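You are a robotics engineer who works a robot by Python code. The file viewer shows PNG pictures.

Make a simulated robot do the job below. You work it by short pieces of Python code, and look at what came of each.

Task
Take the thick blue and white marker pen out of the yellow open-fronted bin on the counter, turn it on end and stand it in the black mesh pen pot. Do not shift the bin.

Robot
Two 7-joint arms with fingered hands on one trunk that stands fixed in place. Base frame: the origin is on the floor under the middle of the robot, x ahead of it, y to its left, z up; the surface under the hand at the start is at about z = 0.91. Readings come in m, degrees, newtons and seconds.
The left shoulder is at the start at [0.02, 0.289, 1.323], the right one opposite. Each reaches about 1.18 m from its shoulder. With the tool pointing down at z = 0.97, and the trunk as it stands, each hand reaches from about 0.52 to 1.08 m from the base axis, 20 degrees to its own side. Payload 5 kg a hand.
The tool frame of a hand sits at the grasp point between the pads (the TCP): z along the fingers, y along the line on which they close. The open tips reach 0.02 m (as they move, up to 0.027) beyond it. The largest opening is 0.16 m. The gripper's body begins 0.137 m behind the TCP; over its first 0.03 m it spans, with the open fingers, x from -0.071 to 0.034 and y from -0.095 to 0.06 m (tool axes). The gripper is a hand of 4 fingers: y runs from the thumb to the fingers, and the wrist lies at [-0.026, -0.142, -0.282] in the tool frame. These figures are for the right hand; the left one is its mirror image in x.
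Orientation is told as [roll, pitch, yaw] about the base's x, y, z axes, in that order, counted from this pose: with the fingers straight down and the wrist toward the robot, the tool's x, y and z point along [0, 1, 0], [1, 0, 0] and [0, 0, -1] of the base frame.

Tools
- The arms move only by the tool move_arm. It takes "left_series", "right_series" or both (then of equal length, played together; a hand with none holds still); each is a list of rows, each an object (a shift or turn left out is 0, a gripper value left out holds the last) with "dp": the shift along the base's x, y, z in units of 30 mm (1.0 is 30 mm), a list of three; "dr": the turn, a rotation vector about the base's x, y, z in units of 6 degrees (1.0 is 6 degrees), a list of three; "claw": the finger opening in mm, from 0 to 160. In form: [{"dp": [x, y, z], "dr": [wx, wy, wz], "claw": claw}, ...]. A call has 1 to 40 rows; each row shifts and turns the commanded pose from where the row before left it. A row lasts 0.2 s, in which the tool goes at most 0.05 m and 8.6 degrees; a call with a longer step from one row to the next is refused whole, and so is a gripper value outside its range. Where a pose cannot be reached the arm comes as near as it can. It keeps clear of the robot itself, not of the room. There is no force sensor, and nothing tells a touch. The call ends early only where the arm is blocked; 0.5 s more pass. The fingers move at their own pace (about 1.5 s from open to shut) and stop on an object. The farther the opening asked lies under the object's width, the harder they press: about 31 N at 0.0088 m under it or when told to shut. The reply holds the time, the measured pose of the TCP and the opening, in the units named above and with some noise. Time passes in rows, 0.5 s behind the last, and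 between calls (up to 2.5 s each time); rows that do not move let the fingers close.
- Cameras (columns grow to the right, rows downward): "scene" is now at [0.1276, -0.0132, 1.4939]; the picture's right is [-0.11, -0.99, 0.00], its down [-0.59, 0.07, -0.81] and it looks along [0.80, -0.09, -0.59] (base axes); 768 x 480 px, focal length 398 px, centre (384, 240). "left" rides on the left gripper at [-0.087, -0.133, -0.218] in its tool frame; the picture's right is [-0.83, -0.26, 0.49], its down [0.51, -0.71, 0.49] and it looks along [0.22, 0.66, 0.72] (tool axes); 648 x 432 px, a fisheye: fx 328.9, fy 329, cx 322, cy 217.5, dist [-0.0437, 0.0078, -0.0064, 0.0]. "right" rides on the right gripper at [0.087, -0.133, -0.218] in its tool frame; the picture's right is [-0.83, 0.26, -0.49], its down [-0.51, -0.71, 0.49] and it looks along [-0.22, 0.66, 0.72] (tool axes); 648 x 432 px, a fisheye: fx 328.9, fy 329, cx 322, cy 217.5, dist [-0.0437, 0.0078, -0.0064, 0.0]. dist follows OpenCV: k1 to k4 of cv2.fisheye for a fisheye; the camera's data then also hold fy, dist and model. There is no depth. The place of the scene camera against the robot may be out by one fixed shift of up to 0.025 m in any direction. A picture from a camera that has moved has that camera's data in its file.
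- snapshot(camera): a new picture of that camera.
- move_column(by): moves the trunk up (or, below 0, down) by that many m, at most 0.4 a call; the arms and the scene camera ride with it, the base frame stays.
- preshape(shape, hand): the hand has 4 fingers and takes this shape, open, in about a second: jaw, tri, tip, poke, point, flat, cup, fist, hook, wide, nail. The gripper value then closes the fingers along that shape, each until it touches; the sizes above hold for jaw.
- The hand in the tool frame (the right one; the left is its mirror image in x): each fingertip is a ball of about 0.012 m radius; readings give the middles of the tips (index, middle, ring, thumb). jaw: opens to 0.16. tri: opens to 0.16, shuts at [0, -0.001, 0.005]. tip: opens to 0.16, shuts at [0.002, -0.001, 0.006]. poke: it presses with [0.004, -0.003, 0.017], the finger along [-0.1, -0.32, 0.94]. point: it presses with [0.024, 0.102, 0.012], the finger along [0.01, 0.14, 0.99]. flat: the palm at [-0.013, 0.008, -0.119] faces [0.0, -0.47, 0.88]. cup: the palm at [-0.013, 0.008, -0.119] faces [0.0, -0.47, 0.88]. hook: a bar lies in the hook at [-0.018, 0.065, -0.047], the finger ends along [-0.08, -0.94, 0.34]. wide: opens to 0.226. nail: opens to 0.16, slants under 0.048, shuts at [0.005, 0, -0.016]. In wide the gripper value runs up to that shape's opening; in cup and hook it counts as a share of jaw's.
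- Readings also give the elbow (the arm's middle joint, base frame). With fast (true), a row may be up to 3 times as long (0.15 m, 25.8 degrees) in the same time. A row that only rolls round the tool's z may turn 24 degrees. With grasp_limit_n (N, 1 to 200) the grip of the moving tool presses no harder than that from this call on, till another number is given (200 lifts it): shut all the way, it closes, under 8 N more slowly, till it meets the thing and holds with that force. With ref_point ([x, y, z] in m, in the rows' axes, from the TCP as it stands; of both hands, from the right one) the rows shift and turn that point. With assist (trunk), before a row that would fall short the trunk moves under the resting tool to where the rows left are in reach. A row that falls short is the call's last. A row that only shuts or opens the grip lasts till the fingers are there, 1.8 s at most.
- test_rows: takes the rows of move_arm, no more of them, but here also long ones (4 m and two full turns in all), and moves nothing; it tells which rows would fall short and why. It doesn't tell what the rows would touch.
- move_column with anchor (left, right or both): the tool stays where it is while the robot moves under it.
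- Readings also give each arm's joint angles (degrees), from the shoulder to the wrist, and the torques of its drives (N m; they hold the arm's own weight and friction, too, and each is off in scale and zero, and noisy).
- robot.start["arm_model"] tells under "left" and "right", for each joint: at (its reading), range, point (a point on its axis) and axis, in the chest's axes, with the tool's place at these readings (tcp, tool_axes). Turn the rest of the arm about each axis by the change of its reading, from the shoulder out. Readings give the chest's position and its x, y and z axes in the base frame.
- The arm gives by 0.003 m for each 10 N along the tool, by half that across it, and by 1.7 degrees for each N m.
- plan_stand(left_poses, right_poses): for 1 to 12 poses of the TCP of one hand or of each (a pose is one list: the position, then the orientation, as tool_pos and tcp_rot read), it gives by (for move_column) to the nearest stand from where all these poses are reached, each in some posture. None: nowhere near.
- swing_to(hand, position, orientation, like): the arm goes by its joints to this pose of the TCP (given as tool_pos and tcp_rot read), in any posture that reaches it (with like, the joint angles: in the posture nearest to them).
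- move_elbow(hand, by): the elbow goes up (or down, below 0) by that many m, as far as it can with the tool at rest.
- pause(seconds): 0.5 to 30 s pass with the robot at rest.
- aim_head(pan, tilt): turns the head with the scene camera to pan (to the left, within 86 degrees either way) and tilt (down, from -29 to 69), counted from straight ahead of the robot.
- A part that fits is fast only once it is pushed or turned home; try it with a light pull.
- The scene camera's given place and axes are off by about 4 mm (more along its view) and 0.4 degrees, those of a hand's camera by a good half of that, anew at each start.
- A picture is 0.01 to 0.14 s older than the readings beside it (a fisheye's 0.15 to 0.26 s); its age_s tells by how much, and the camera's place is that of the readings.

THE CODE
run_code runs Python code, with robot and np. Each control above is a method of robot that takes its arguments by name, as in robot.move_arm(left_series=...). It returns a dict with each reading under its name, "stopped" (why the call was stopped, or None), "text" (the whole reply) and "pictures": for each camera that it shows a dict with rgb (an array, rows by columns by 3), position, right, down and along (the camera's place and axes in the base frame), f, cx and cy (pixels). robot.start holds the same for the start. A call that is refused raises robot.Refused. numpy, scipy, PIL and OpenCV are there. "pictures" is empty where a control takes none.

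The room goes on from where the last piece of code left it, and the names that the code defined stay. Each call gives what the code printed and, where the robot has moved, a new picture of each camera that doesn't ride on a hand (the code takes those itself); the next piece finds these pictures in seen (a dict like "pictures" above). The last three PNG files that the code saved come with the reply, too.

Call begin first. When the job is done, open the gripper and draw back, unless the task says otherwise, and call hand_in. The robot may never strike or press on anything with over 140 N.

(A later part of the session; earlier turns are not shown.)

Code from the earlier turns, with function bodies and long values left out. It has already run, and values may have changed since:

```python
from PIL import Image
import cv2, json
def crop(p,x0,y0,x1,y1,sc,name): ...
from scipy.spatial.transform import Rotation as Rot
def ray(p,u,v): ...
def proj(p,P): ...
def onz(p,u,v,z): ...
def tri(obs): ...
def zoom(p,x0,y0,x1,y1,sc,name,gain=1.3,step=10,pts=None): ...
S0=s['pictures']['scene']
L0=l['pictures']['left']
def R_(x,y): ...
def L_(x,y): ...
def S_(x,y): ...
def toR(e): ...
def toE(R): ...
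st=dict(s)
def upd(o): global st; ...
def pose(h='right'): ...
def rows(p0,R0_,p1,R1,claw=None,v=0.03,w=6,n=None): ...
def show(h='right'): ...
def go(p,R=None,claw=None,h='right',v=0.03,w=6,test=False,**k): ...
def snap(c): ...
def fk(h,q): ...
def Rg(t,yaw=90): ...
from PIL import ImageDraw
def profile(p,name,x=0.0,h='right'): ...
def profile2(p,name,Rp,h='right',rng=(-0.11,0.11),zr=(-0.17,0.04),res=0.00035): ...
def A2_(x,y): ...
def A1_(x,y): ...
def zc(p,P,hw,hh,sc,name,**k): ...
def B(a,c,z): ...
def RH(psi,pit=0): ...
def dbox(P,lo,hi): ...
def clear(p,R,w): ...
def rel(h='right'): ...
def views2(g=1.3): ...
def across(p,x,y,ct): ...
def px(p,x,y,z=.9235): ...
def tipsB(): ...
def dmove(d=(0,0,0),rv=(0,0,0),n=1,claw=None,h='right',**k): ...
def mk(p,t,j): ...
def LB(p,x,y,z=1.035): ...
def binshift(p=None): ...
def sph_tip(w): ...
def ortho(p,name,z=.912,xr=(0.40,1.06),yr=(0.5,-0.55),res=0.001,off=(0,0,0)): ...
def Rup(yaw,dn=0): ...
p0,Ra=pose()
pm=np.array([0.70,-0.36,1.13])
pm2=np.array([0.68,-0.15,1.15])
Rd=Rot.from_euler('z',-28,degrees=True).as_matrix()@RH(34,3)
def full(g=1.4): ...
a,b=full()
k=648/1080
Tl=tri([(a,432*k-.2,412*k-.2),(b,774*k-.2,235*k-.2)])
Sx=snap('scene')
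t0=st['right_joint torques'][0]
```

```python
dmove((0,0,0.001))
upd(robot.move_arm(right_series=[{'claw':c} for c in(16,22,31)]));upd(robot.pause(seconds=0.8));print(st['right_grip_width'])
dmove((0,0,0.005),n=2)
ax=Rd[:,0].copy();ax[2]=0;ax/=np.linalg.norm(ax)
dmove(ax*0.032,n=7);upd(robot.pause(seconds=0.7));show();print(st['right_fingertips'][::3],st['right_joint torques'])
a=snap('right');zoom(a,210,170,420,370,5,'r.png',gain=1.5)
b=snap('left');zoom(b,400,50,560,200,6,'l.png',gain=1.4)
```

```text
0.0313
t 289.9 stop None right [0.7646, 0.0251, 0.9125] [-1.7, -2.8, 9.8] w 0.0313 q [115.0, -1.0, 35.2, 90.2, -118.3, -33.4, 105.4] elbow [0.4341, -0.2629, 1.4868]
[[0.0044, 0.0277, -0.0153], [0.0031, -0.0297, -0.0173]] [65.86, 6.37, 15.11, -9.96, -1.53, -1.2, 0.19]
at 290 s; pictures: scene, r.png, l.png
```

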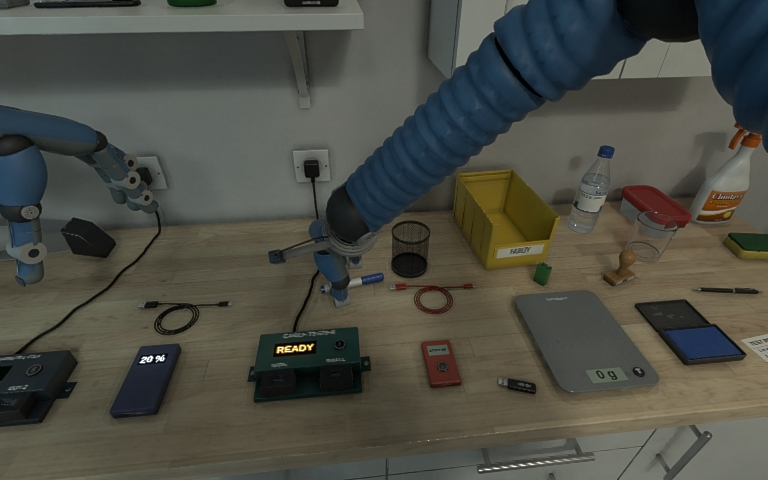

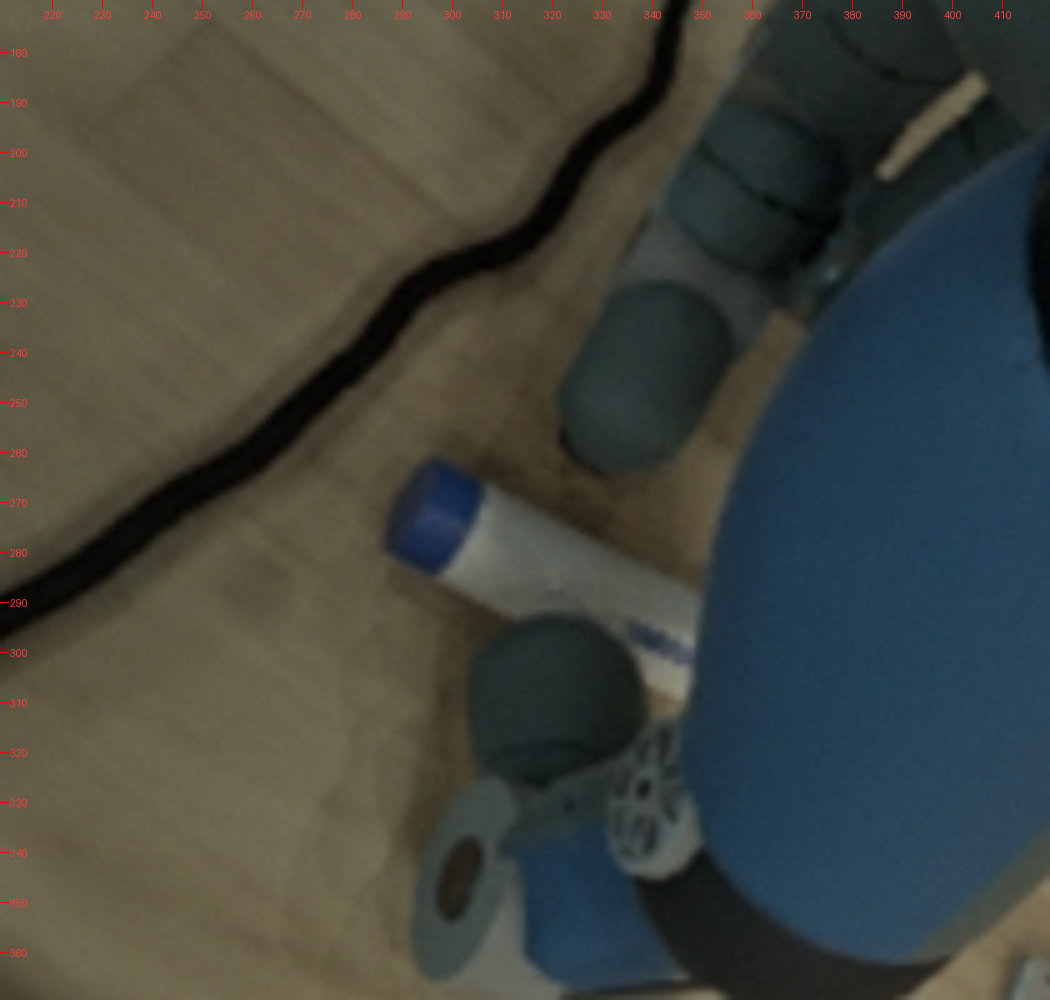

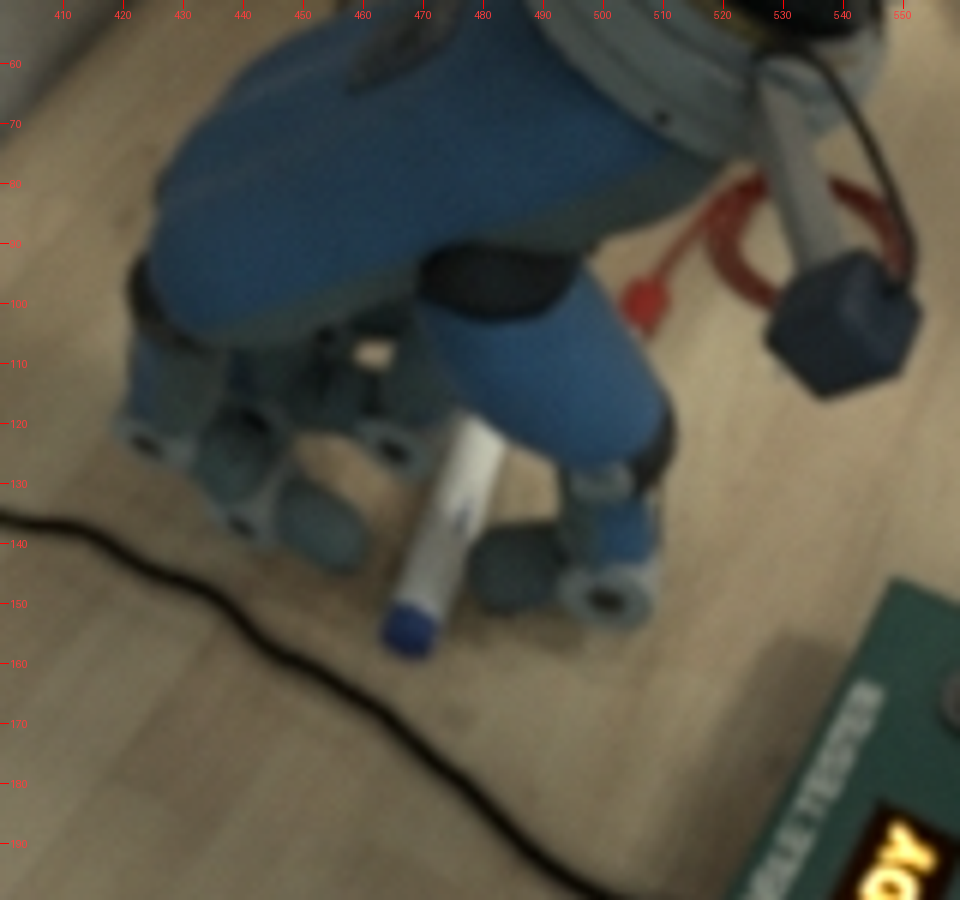

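```python
P0,R=pose();print([R.T@(onz(a,210+x/5-.5,170+y/5-.5,.919)-P0) for x,y in((420,515),(690,645))])
t0=66.3
dmove((-0.002,0,-0.004),n=2);upd(robot.pause(seconds=0.6));print(st['right_tool_pos'],st['right_joint torques'])
for i in range(5):
    dmove((0,0,-0.0012));upd(robot.pause(seconds=0.6));print(st['right_tool_pos'],st['right_joint torques'],st['right_fingertips'][::3])
    if st['right_joint torques'][0]<t0-2.8: break
upd(robot.move_arm(right_series=[{'claw':0}],grasp_limit_n=5));upd(robot.pause(seconds=1.2));print(st['right_fingertips'][::3],st['right_grip_width'])
dmove((0,0,0.019),n=3);print(st['right_tool_pos'],st['right_fingertips'][::3])
a1=snap('scene')
for i in range(2):
    upd(robot.pause(seconds=1.5));print(st['right_fingertips'][::3],st['right_grip_width'])
a=snap('right');zoom(a,210,170,420,370,5,'r.png',gain=1.5)
a2=snap('scene');zoom(a1,290,230,440,310,6,'a.png');zoom(a2,290,230,440,310,6,'b.png')
```

```text
[array([ 0.0316, -0.0063, -0.0078]), array([-0.0192, -0.0028, -0.0061])]
[0.7645, 0.0255, 0.909] [65.64, 5.57, 14.91, -10.06, -1.5, -1.18, 0.16]
[0.7636, 0.0251, 0.908] [66.02, 5.3, 15.35, -9.81, -1.53, -1.21, 0.16] [[0.0044, 0.0277, -0.0153], [0.003, -0.0293, -0.017]]
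[0.7623, 0.0251, 0.9083] [64.55, 6.16, 15.42, -9.78, -1.57, -1.17, 0.22] [[0.0044, 0.0277, -0.0153], [0.003, -0.0291, -0.017]]
[0.7625, 0.0252, 0.9085] [60.06, 5.37, 13.45, -7.86, -1.19, -1.12, 0.11] [[0.0045, 0.0279, -0.0144], [0.0041, -0.0291, -0.0179]]
[[0.0056, 0.0164, -0.0154], [0.0028, -0.0214, -0.0175]] 0.0109
[0.7629, 0.0259, 0.9237] [[0.0056, 0.0164, -0.0154], [0.0028, -0.0214, -0.0175]]
[[0.0056, 0.0164, -0.0154], [0.0028, -0.0214, -0.0175]] 0.0107
[[0.0056, 0.0164, -0.0154], [0.0028, -0.0214, -0.0175]] 0.0107
at 300 s; pictures: scene, r.png, a.png, b.png
```

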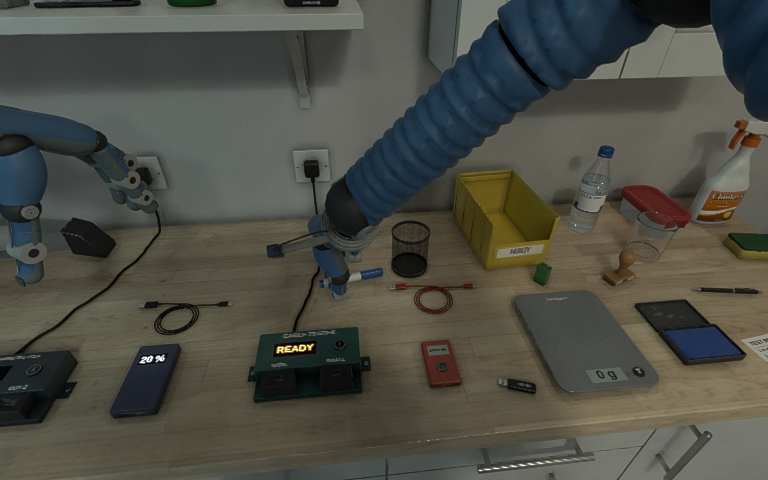

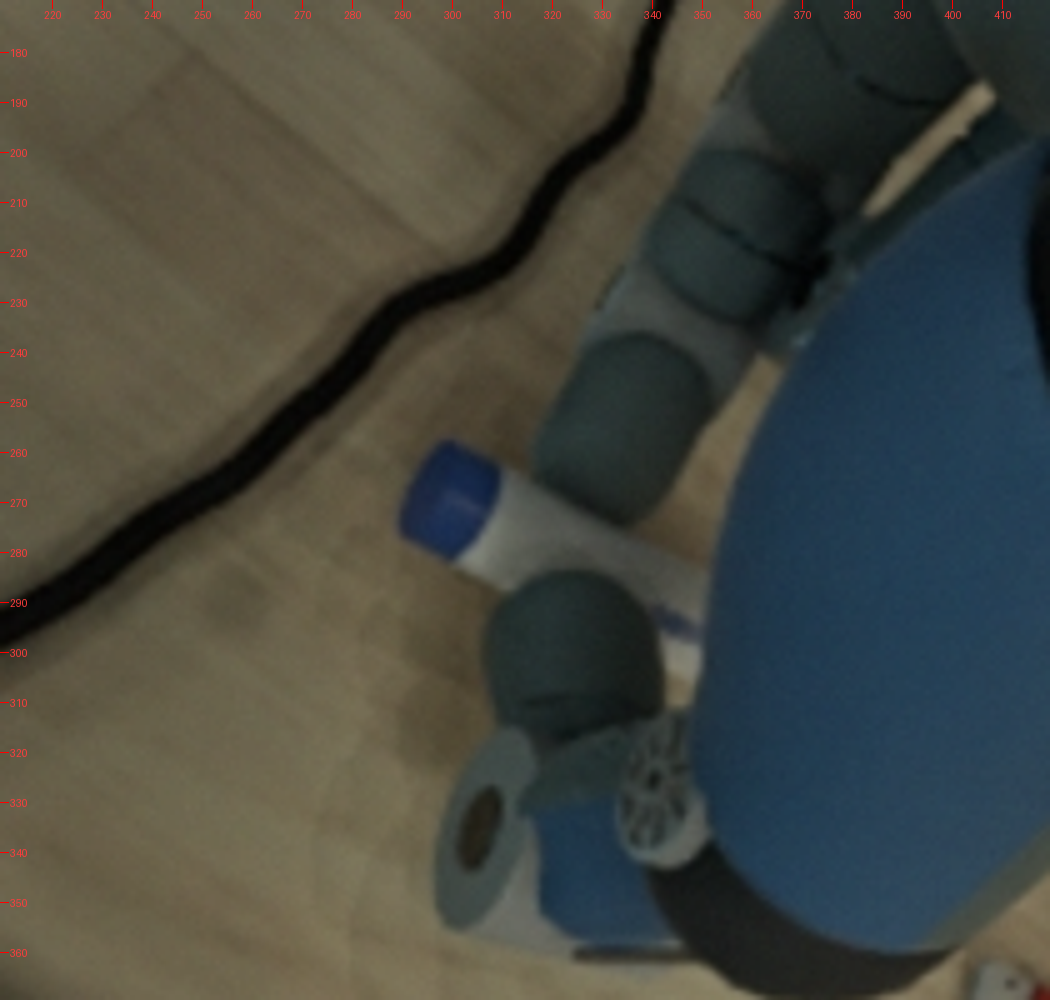

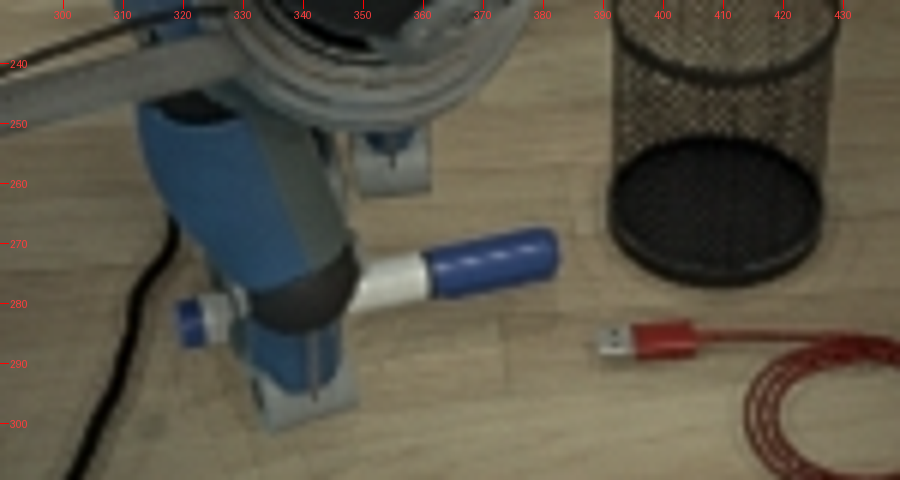

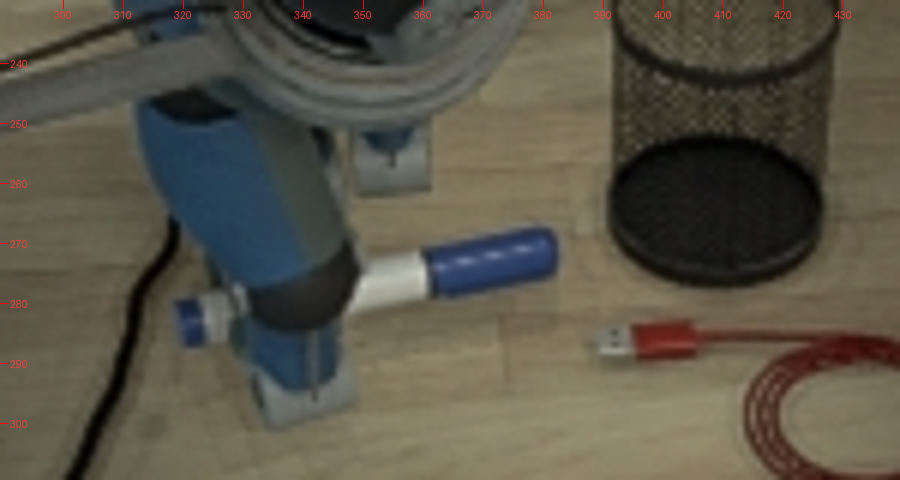

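```python
go([0.745,0.025,0.99],Rd,v=0.010)
go([0.70,-0.04,1.16],Rd,v=0.018);print(st['right_fingertips'][::3])
RU=Rup(32,2);p0,Ra=pose()
p1=np.array([0.72,-0.13,1.17]);p2=np.array([.81,-.145,1.16]);p3=np.array([.81,-.145,1.02])
rs=rows(p0,Ra,p1,RU,w=3.5);print(len(rs))
print(robot.test_rows(right_series=rs+rows(p1,RU,p2,RU,n=2)+rows(p2,RU,p3,RU,n=3))['text'])
go(p1,RU,w=3.5);upd(robot.pause(seconds=0.5));show();print(st['right_fingertips'],st['right_grip_width'])
print(fk('right',st['right_joint angles'])[0])
a,b=full()
```

```text
t 302.2 stop None right [0.7456, 0.0238, 0.991] [-1.7, -2.8, 10.0] w 0.0107 q [124.1, 0.4, 36.7, 96.2, -110.4, -33.6, 101.1] elbow [0.4061, -0.2721, 1.5513]
t 304.9 stop None right [0.7017, -0.0403, 1.1607] [-1.7, -1.9, 10.0] w 0.0107 q [141.9, 11.8, 39.8, 106.0, -88.7, -36.3, 79.0] elbow [0.3137, -0.3595, 1.6558]
[[0.0056, 0.0164, -0.0154], [0.0028, -0.0214, -0.0175]]
31
every row is in reach
right fingertips at the last pose, as now bent (base frame): [[0.804, -0.166, 1.026], [0.73, -0.188, 1.006], [0.718, -0.191, 0.978], [0.782, -0.136, 1.023]]
t 313.8 stop None right [0.7169, -0.1292, 1.1702] [87.8, -0.2, -58.3] w 0.0098 q [124.0, 2.6, 21.9, 129.6, 15.6, 97.1, 70.8] elbow [0.4082, -0.2973, 1.5484]
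t 314.3 stop None right [0.717, -0.1296, 1.1693] [88.0, 0.1, -58.3] w 0.0098 q [123.9, 2.8, 21.9, 129.6, 15.4, 97.3, 71.1] elbow [0.4095, -0.2989, 1.546]
[[0.0066, 0.0164, -0.0153], [-0.0159, -0.0035, -0.0888], [-0.0455, -0.0074, -0.1005], [0.0029, -0.0204, -0.0168]] 0.0098
[[ 0.0217 -0.2044  1.3247]
 [ 0.0217 -0.2852  1.3249]
 [ 0.133  -0.2915  1.3995]
 [ 0.4111 -0.2934  1.5473]
 [ 0.4293 -0.2449  1.421 ]
 [ 0.396  -0.1563  1.1567]
 [ 0.4507 -0.1615  1.1555]
 [ 0.7113 -0.1293  1.1753]]
at 314 s; pictures: scene, r.png, l.png
```

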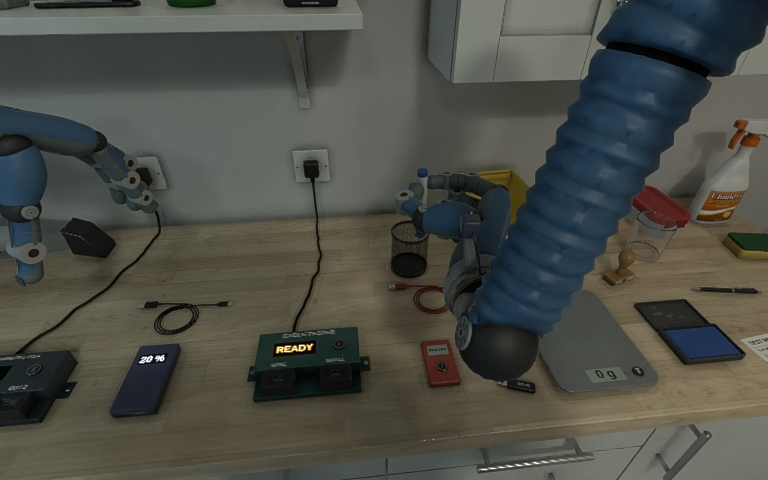

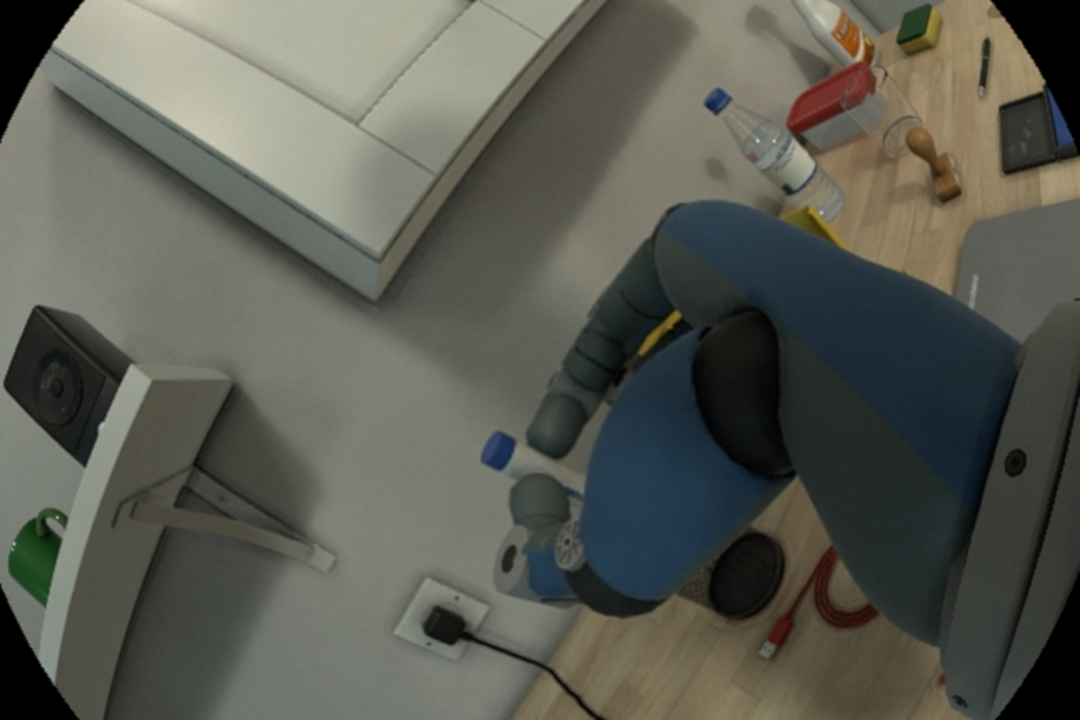

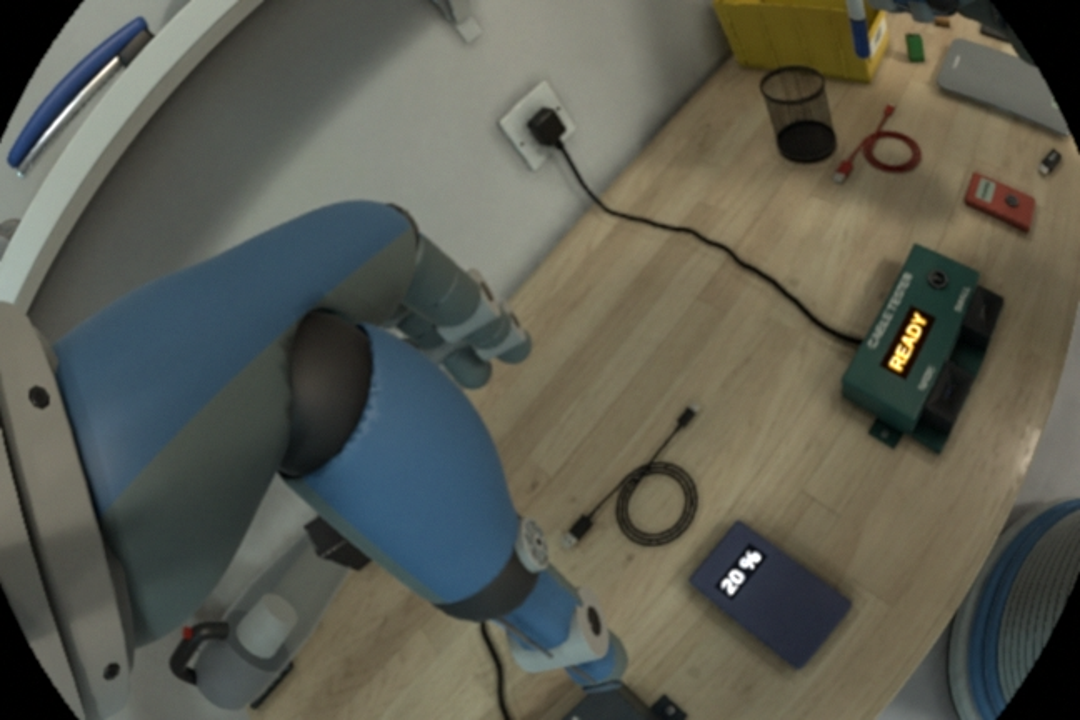

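```python
go([0.76,0.18,1.05],toR([0,0,-28]),h='left')
POT=np.array([0.8215,-0.1368,1.003])
zt=RU[:,2].copy();zt[2]=0;zt/=np.linalg.norm(zt);yt=RU[:,1]
mid=np.array([-0.03,-0.001,-0.011])
tgt=POT-0.016*zt-RU@mid;print(tgt)
go([tgt[0],tgt[1],1.14],RU,v=0.012);upd(robot.pause(seconds=0.7));show()
b=snap('left');Sx=snap('scene')
Lb=zc(b,[.81,-.145,1.03],70,80,6,'l.png',gain=1.3)
Sb=zc(Sx,[.81,-.145,1.03],60,70,7,'a.png',gain=1.5)
```

```text
t 316.9 stop None left [0.7607, 0.1776, 1.0494] [-0.1, 0.1, -28.3] w 0.1595 q [125.8, 31.0, 38.7, 97.8, 97.0, 25.1, -145.9] elbow [0.3564, 0.5035, 1.5342]
[ 0.8187 -0.1397  1.0326]
t 320.1 stop None right [0.8216, -0.1405, 1.1427] [88.1, -0.3, -58.2] w 0.0098 q [119.6, 3.2, 18.8, 114.0, 11.8, 85.7, 69.7] elbow [0.424, -0.3021, 1.5138]
t 320.8 stop None right [0.8206, -0.1398, 1.1412] [88.1, -0.3, -58.2] w 0.0098 q [119.5, 3.2, 18.8, 113.9, 11.7, 85.7, 69.7] elbow [0.424, -0.3021, 1.5138]
l.png 390 -24 6
a.png 351 153 7
at 321 s; pictures: scene, l.png, a.png
```

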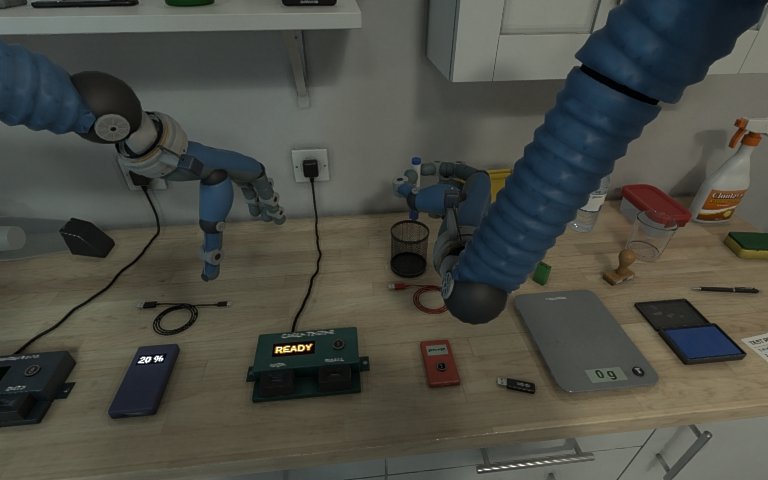

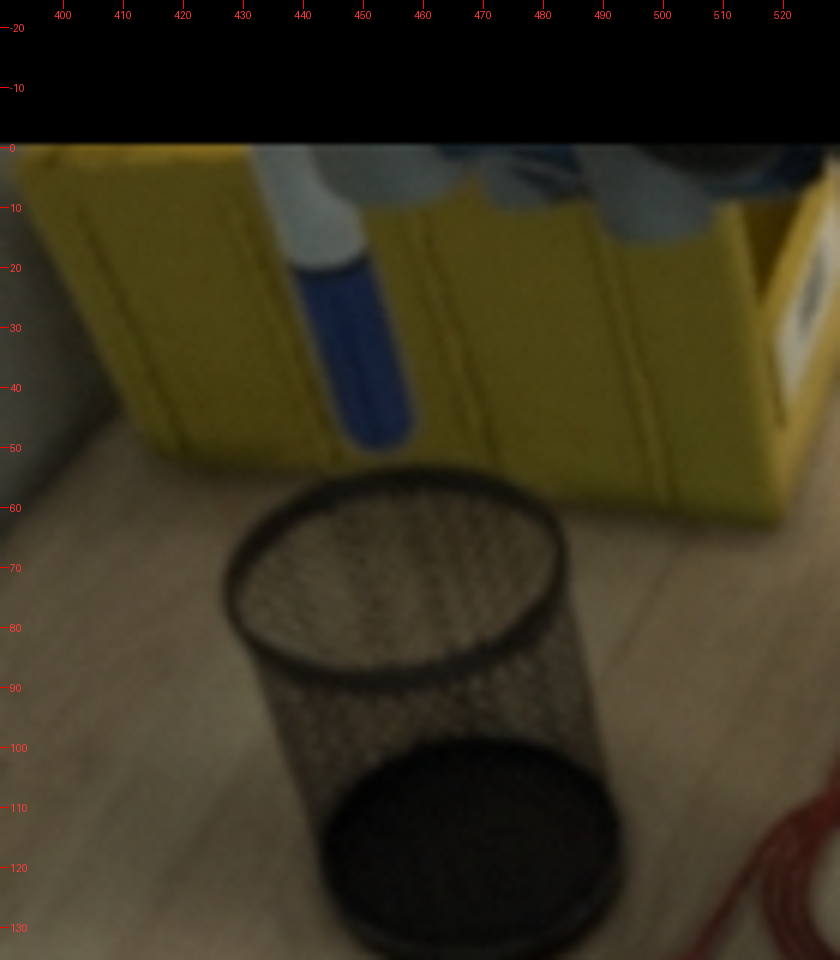

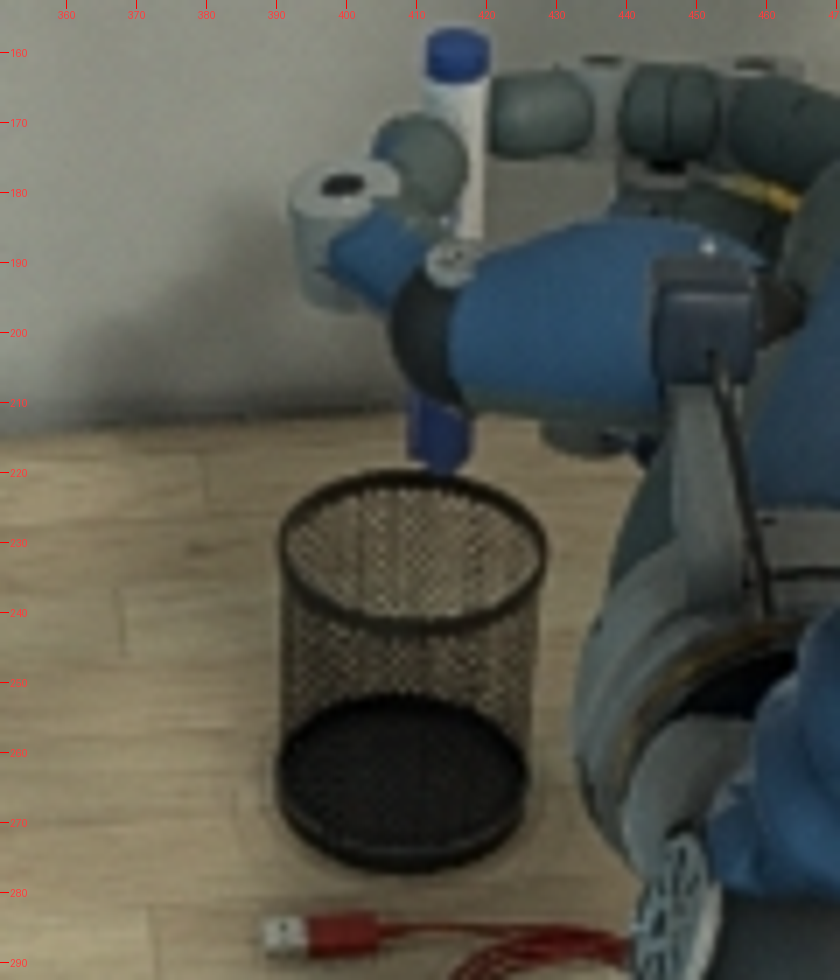

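```python
rim=tri([Lb(396,579),Sb(413,552)]);cap=tri([Lb(381,428),Sb(441,455)]);print(rim,cap)
d=cap[0]-rim[0];print('cap rel rim: along z_t',d@zt,'y_t',d@yt,'up',d[2])
P0,R=pose();corr=POT-rim[0];print(corr,'cap in tool',R.T@(cap[0]+corr-P0))
print('rim by left',[onz(*Lb(x,y),1.003) for x,y in((223,595),(568,555),(410,466),(380,694))])
```

```text
(array([ 0.8277, -0.1459,  0.9975]), [0.0004, 0.0004]) (array([ 0.8228, -0.1521,  1.0367]), [0.0009, 0.0009])
cap rel rim: along z_t -0.00747064326225604 y_t 0.0026404258571660053 up 0.039156386537739785
[-0.0062  0.0091  0.0055] cap in tool [-0.0992  0.0001 -0.0018]
rim by left [array([ 0.8625, -0.1238,  1.003 ]), array([ 0.788 , -0.1605,  1.003 ]), array([ 0.8409, -0.1849,  1.003 ]), array([ 0.8087, -0.1011,  1.003 ])]
at 321 s; pictures: none, as the robot has not moved
```

```python
dmove(-0.006*zt-0.002*yt+[0,0,-0.045],n=9);
dmove([0,0,-0.04],n=9);upd(robot.pause(seconds=0.7));show();print(st['right_fingertips'],st['right_joint torques'])
print(fk('right',st['right_joint angles'])[0][5])
b=snap('left');Sx=snap('scene')
Lb=zc(b,[.80,-.15,0.995],70,70,6.5,'l.png',gain=1.5)
Sb=zc(Sx,[.80,-.16,0.99],60,60,7,'a.png',gain=1.5)
```

```text
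t 325.9 stop None right [0.8138, -0.142, 1.0562] [88.1, -0.3, -58.2] w 0.0092 q [109.4, 1.6, 17.0, 108.7, 9.3, 90.2, 72.0] elbow [0.4554, -0.2915, 1.4423]
[[0.006, 0.0163, -0.0151], [-0.0159, -0.0035, -0.0888], [-0.0455, -0.0074, -0.1005], [0.0029, -0.0204, -0.0168]] [62.49, 1.19, 6.85, -5.65, -1.26, 6.34, -0.18]
[ 0.4928 -0.1689  1.0426]
l.png 404 5 6.5
a.png 358 180 7
at 326 s; pictures: scene, l.png, a.png
```

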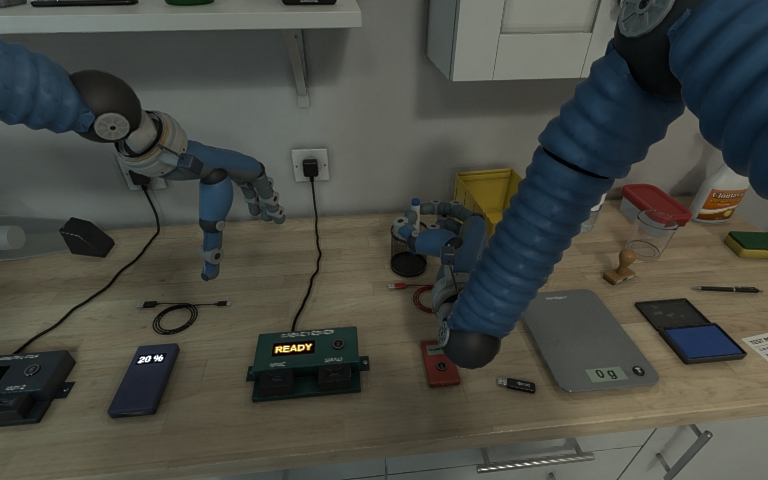

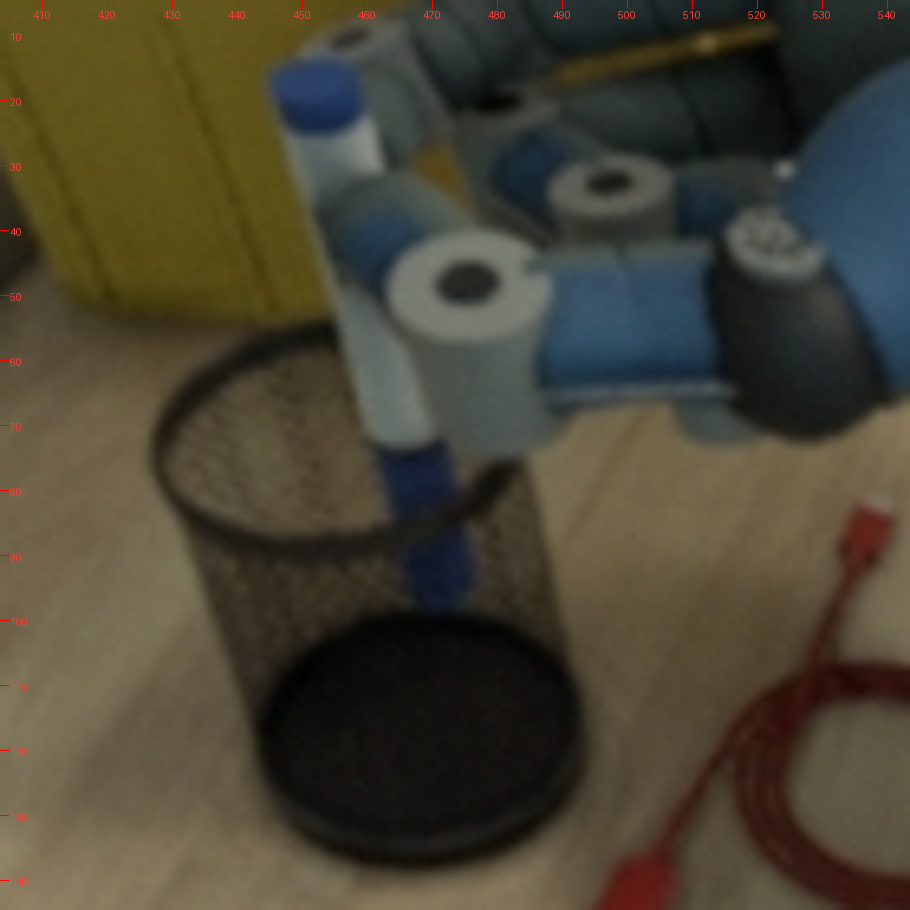

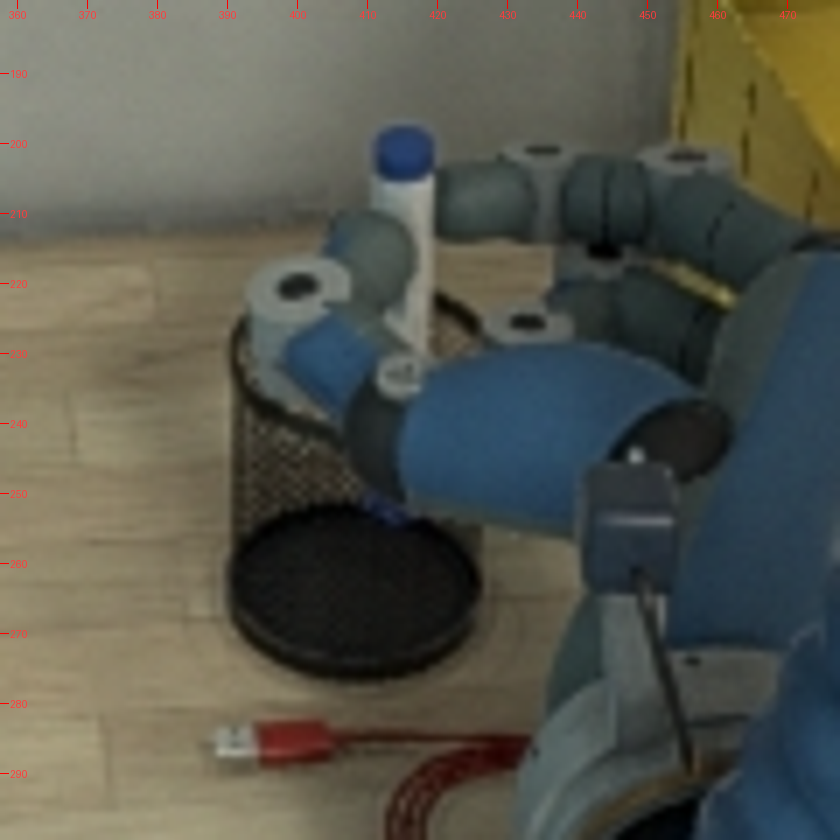

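```python
dmove(-0.0015*zt+[0,0,-0.02],n=7);print(st['right_tool_pos'],st['right_joint torques'])
dmove([0,0,-0.012],n=6);upd(robot.pause(seconds=0.7));show();print(st['right_fingertips'],st['right_joint torques'])
b=snap('left');Sx=snap('scene')
Lb=zc(b,[.80,-.15,0.995],70,70,6.5,'l.png',gain=2.0)
Sb=zc(Sx,[.80,-.16,0.99],60,60,7,'a.png',gain=2.0)
```

```text
[0.8141, -0.1422, 1.0362] [61.83, 0.47, 7.1, -5.64, -1.19, 6.49, -0.19]
t 329.9 stop None right [0.8141, -0.143, 1.0241] [88.1, -0.3, -58.2] w 0.0092 q [105.4, 1.3, 16.5, 105.8, 8.3, 91.2, 72.6] elbow [0.4596, -0.2905, 1.4111]
[[0.006, 0.0163, -0.0151], [-0.0159, -0.0035, -0.0888], [-0.0455, -0.0074, -0.1005], [0.0029, -0.0204, -0.0168]] [62.72, 1.18, 6.71, -5.35, -1.25, 6.37, -0.19]
l.png 404 5 6.5
a.png 358 180 7
at 330 s; pictures: scene, l.png, a.png
```

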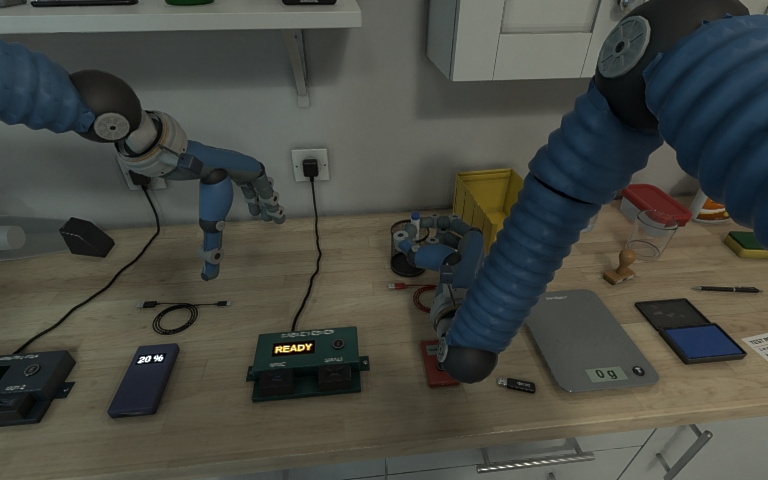

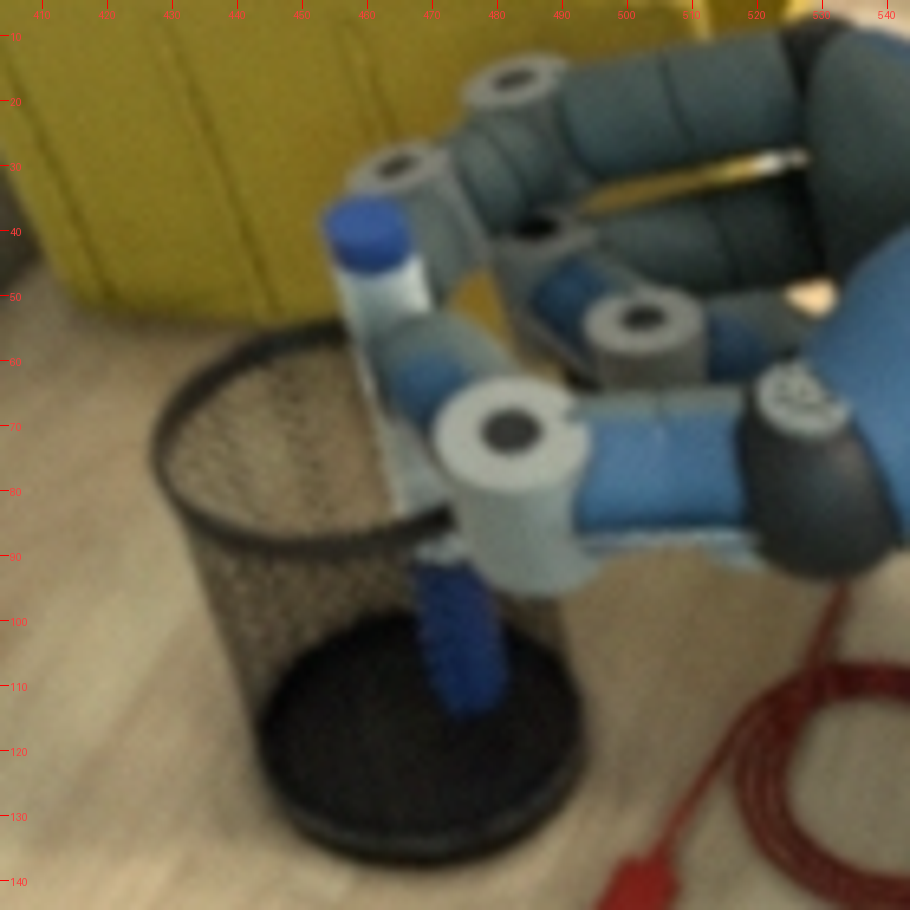

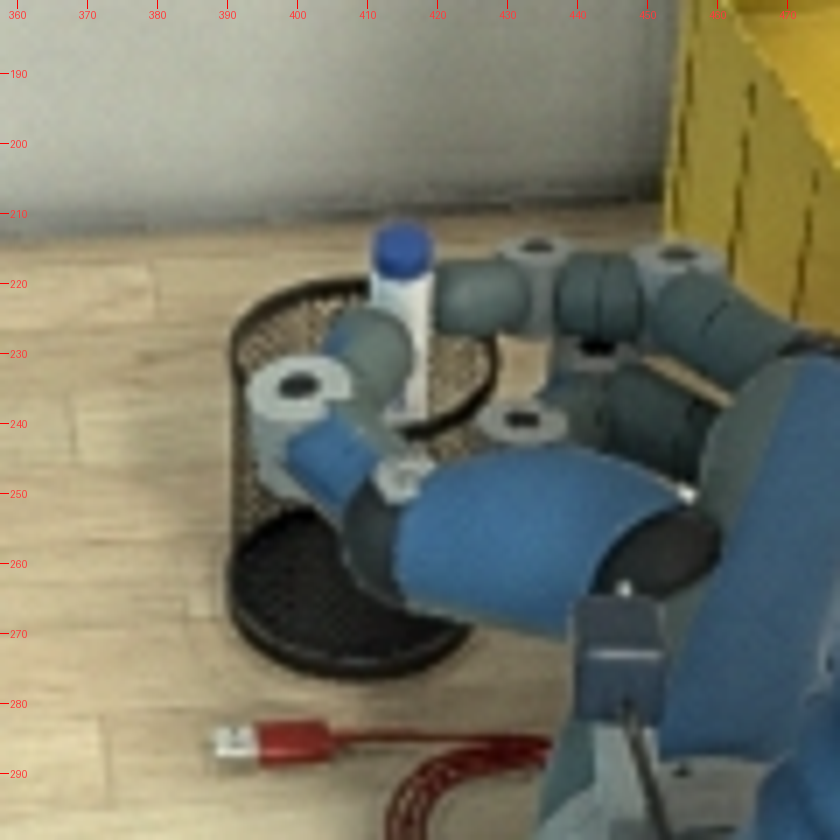

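```python
dmove([0,0,-0.003],n=2);upd(robot.pause(seconds=0.6));print(st['right_tool_pos'],st['right_joint torques'])
upd(robot.move_arm(right_series=[{'claw':c} for c in(14,18,22,27,34,44)]));upd(robot.pause(seconds=1.5));print(st['right_fingertips'],st['right_grip_width'])
b=snap('left');Sx=snap('scene')
Lb=zc(b,[.80,-.15,0.995],70,70,6.5,'l.png',gain=2.0)
Sb=zc(Sx,[.80,-.16,0.99],60,60,7,'a.png',gain=2.0)
```

```text
[0.8134, -0.1414, 1.0203] [62.74, 0.69, 6.74, -5.32, -1.22, 6.35, -0.16]
[[0.0026, 0.0349, -0.0146], [-0.0153, -0.0044, -0.0738], [-0.0451, -0.011, -0.0867], [0.0036, -0.0349, -0.0165]] 0.0412
l.png 404 5 6.5
a.png 358 180 7
at 336 s; pictures: scene, l.png, a.png
```

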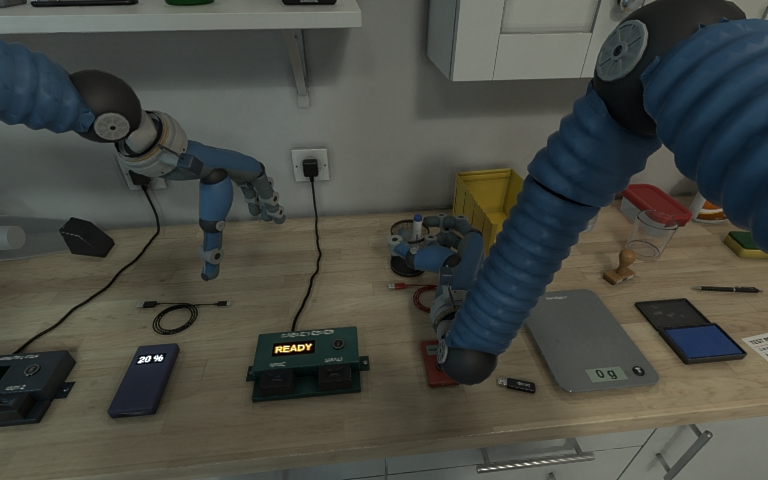

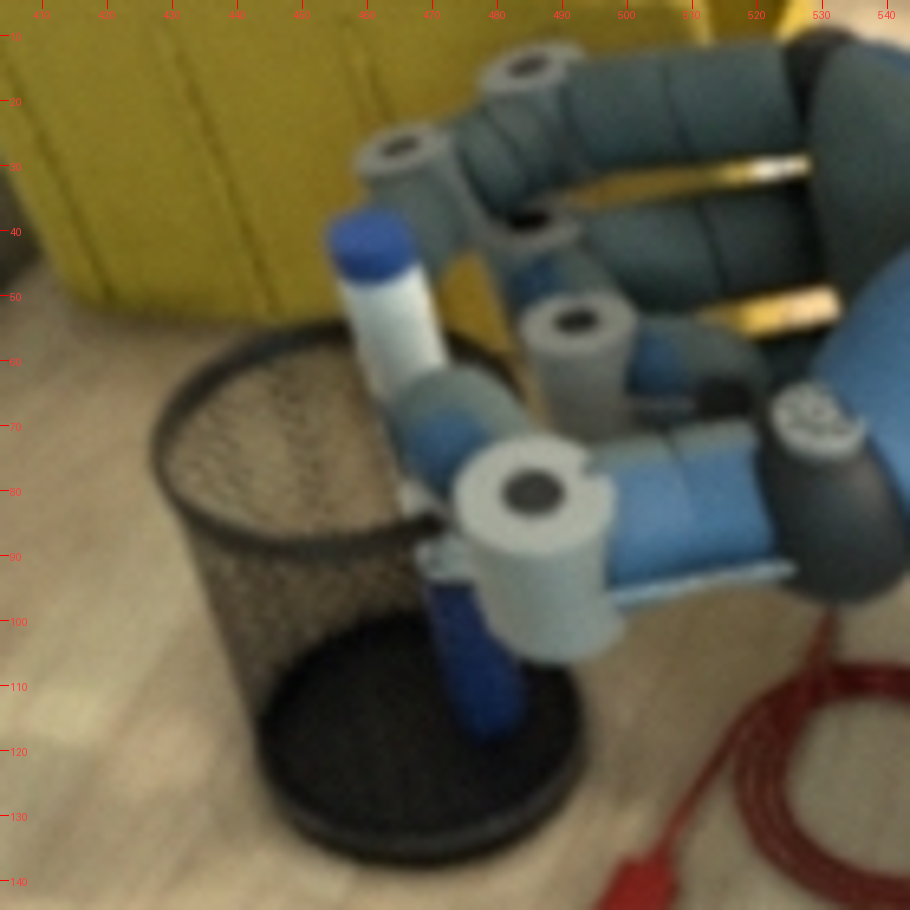

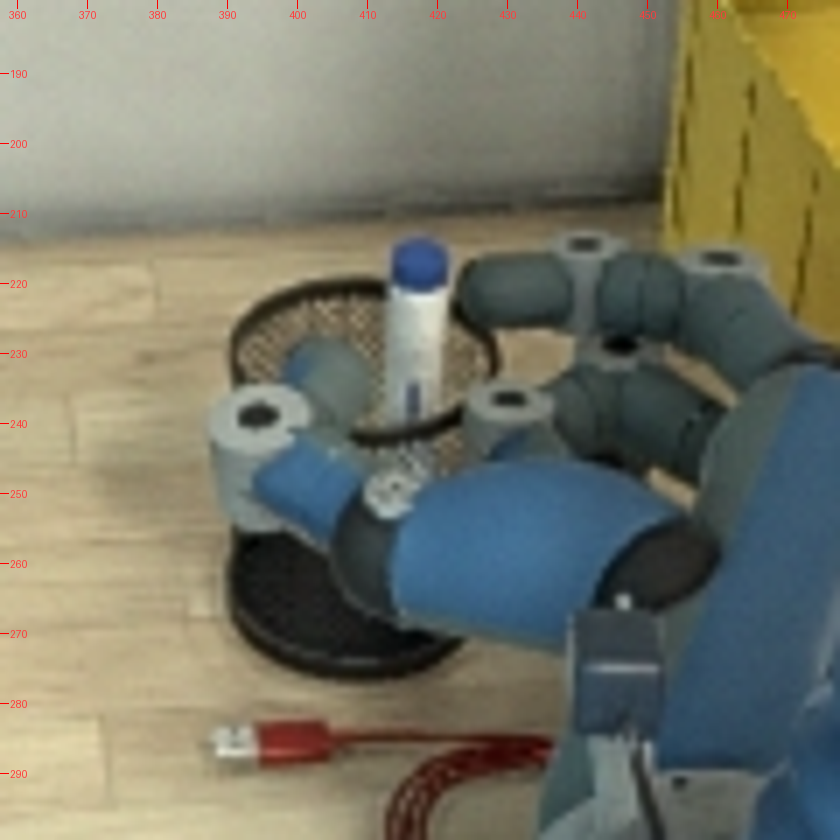

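```python
dmove(-0.012*zt+0.002*yt+[0,0,0.012],n=4)
dmove(-0.035*zt+[0,0,0.03],n=6)
dmove(-0.04*zt+[0,0,0.08],n=5);upd(robot.pause(seconds=1.5));show()
b=snap('left');Sx=snap('scene')
Lb=zc(b,[.82,-.14,0.995],70,70,6.5,'l.png',gain=1.7)
Sb=zc(Sx,[.82,-.14,0.99],60,60,7,'a.png',gain=1.7)
```

```text
t 342.1 stop None right [0.7392, -0.1921, 1.143] [87.9, -0.3, -58.1] w 0.0411 q [122.0, 6.6, 14.4, 127.3, 7.4, 95.2, 73.6] elbow [0.417, -0.3313, 1.5275]
l.png 388 6 6.5
a.png 347 175 7
at 342 s; pictures: scene, l.png, a.png
```

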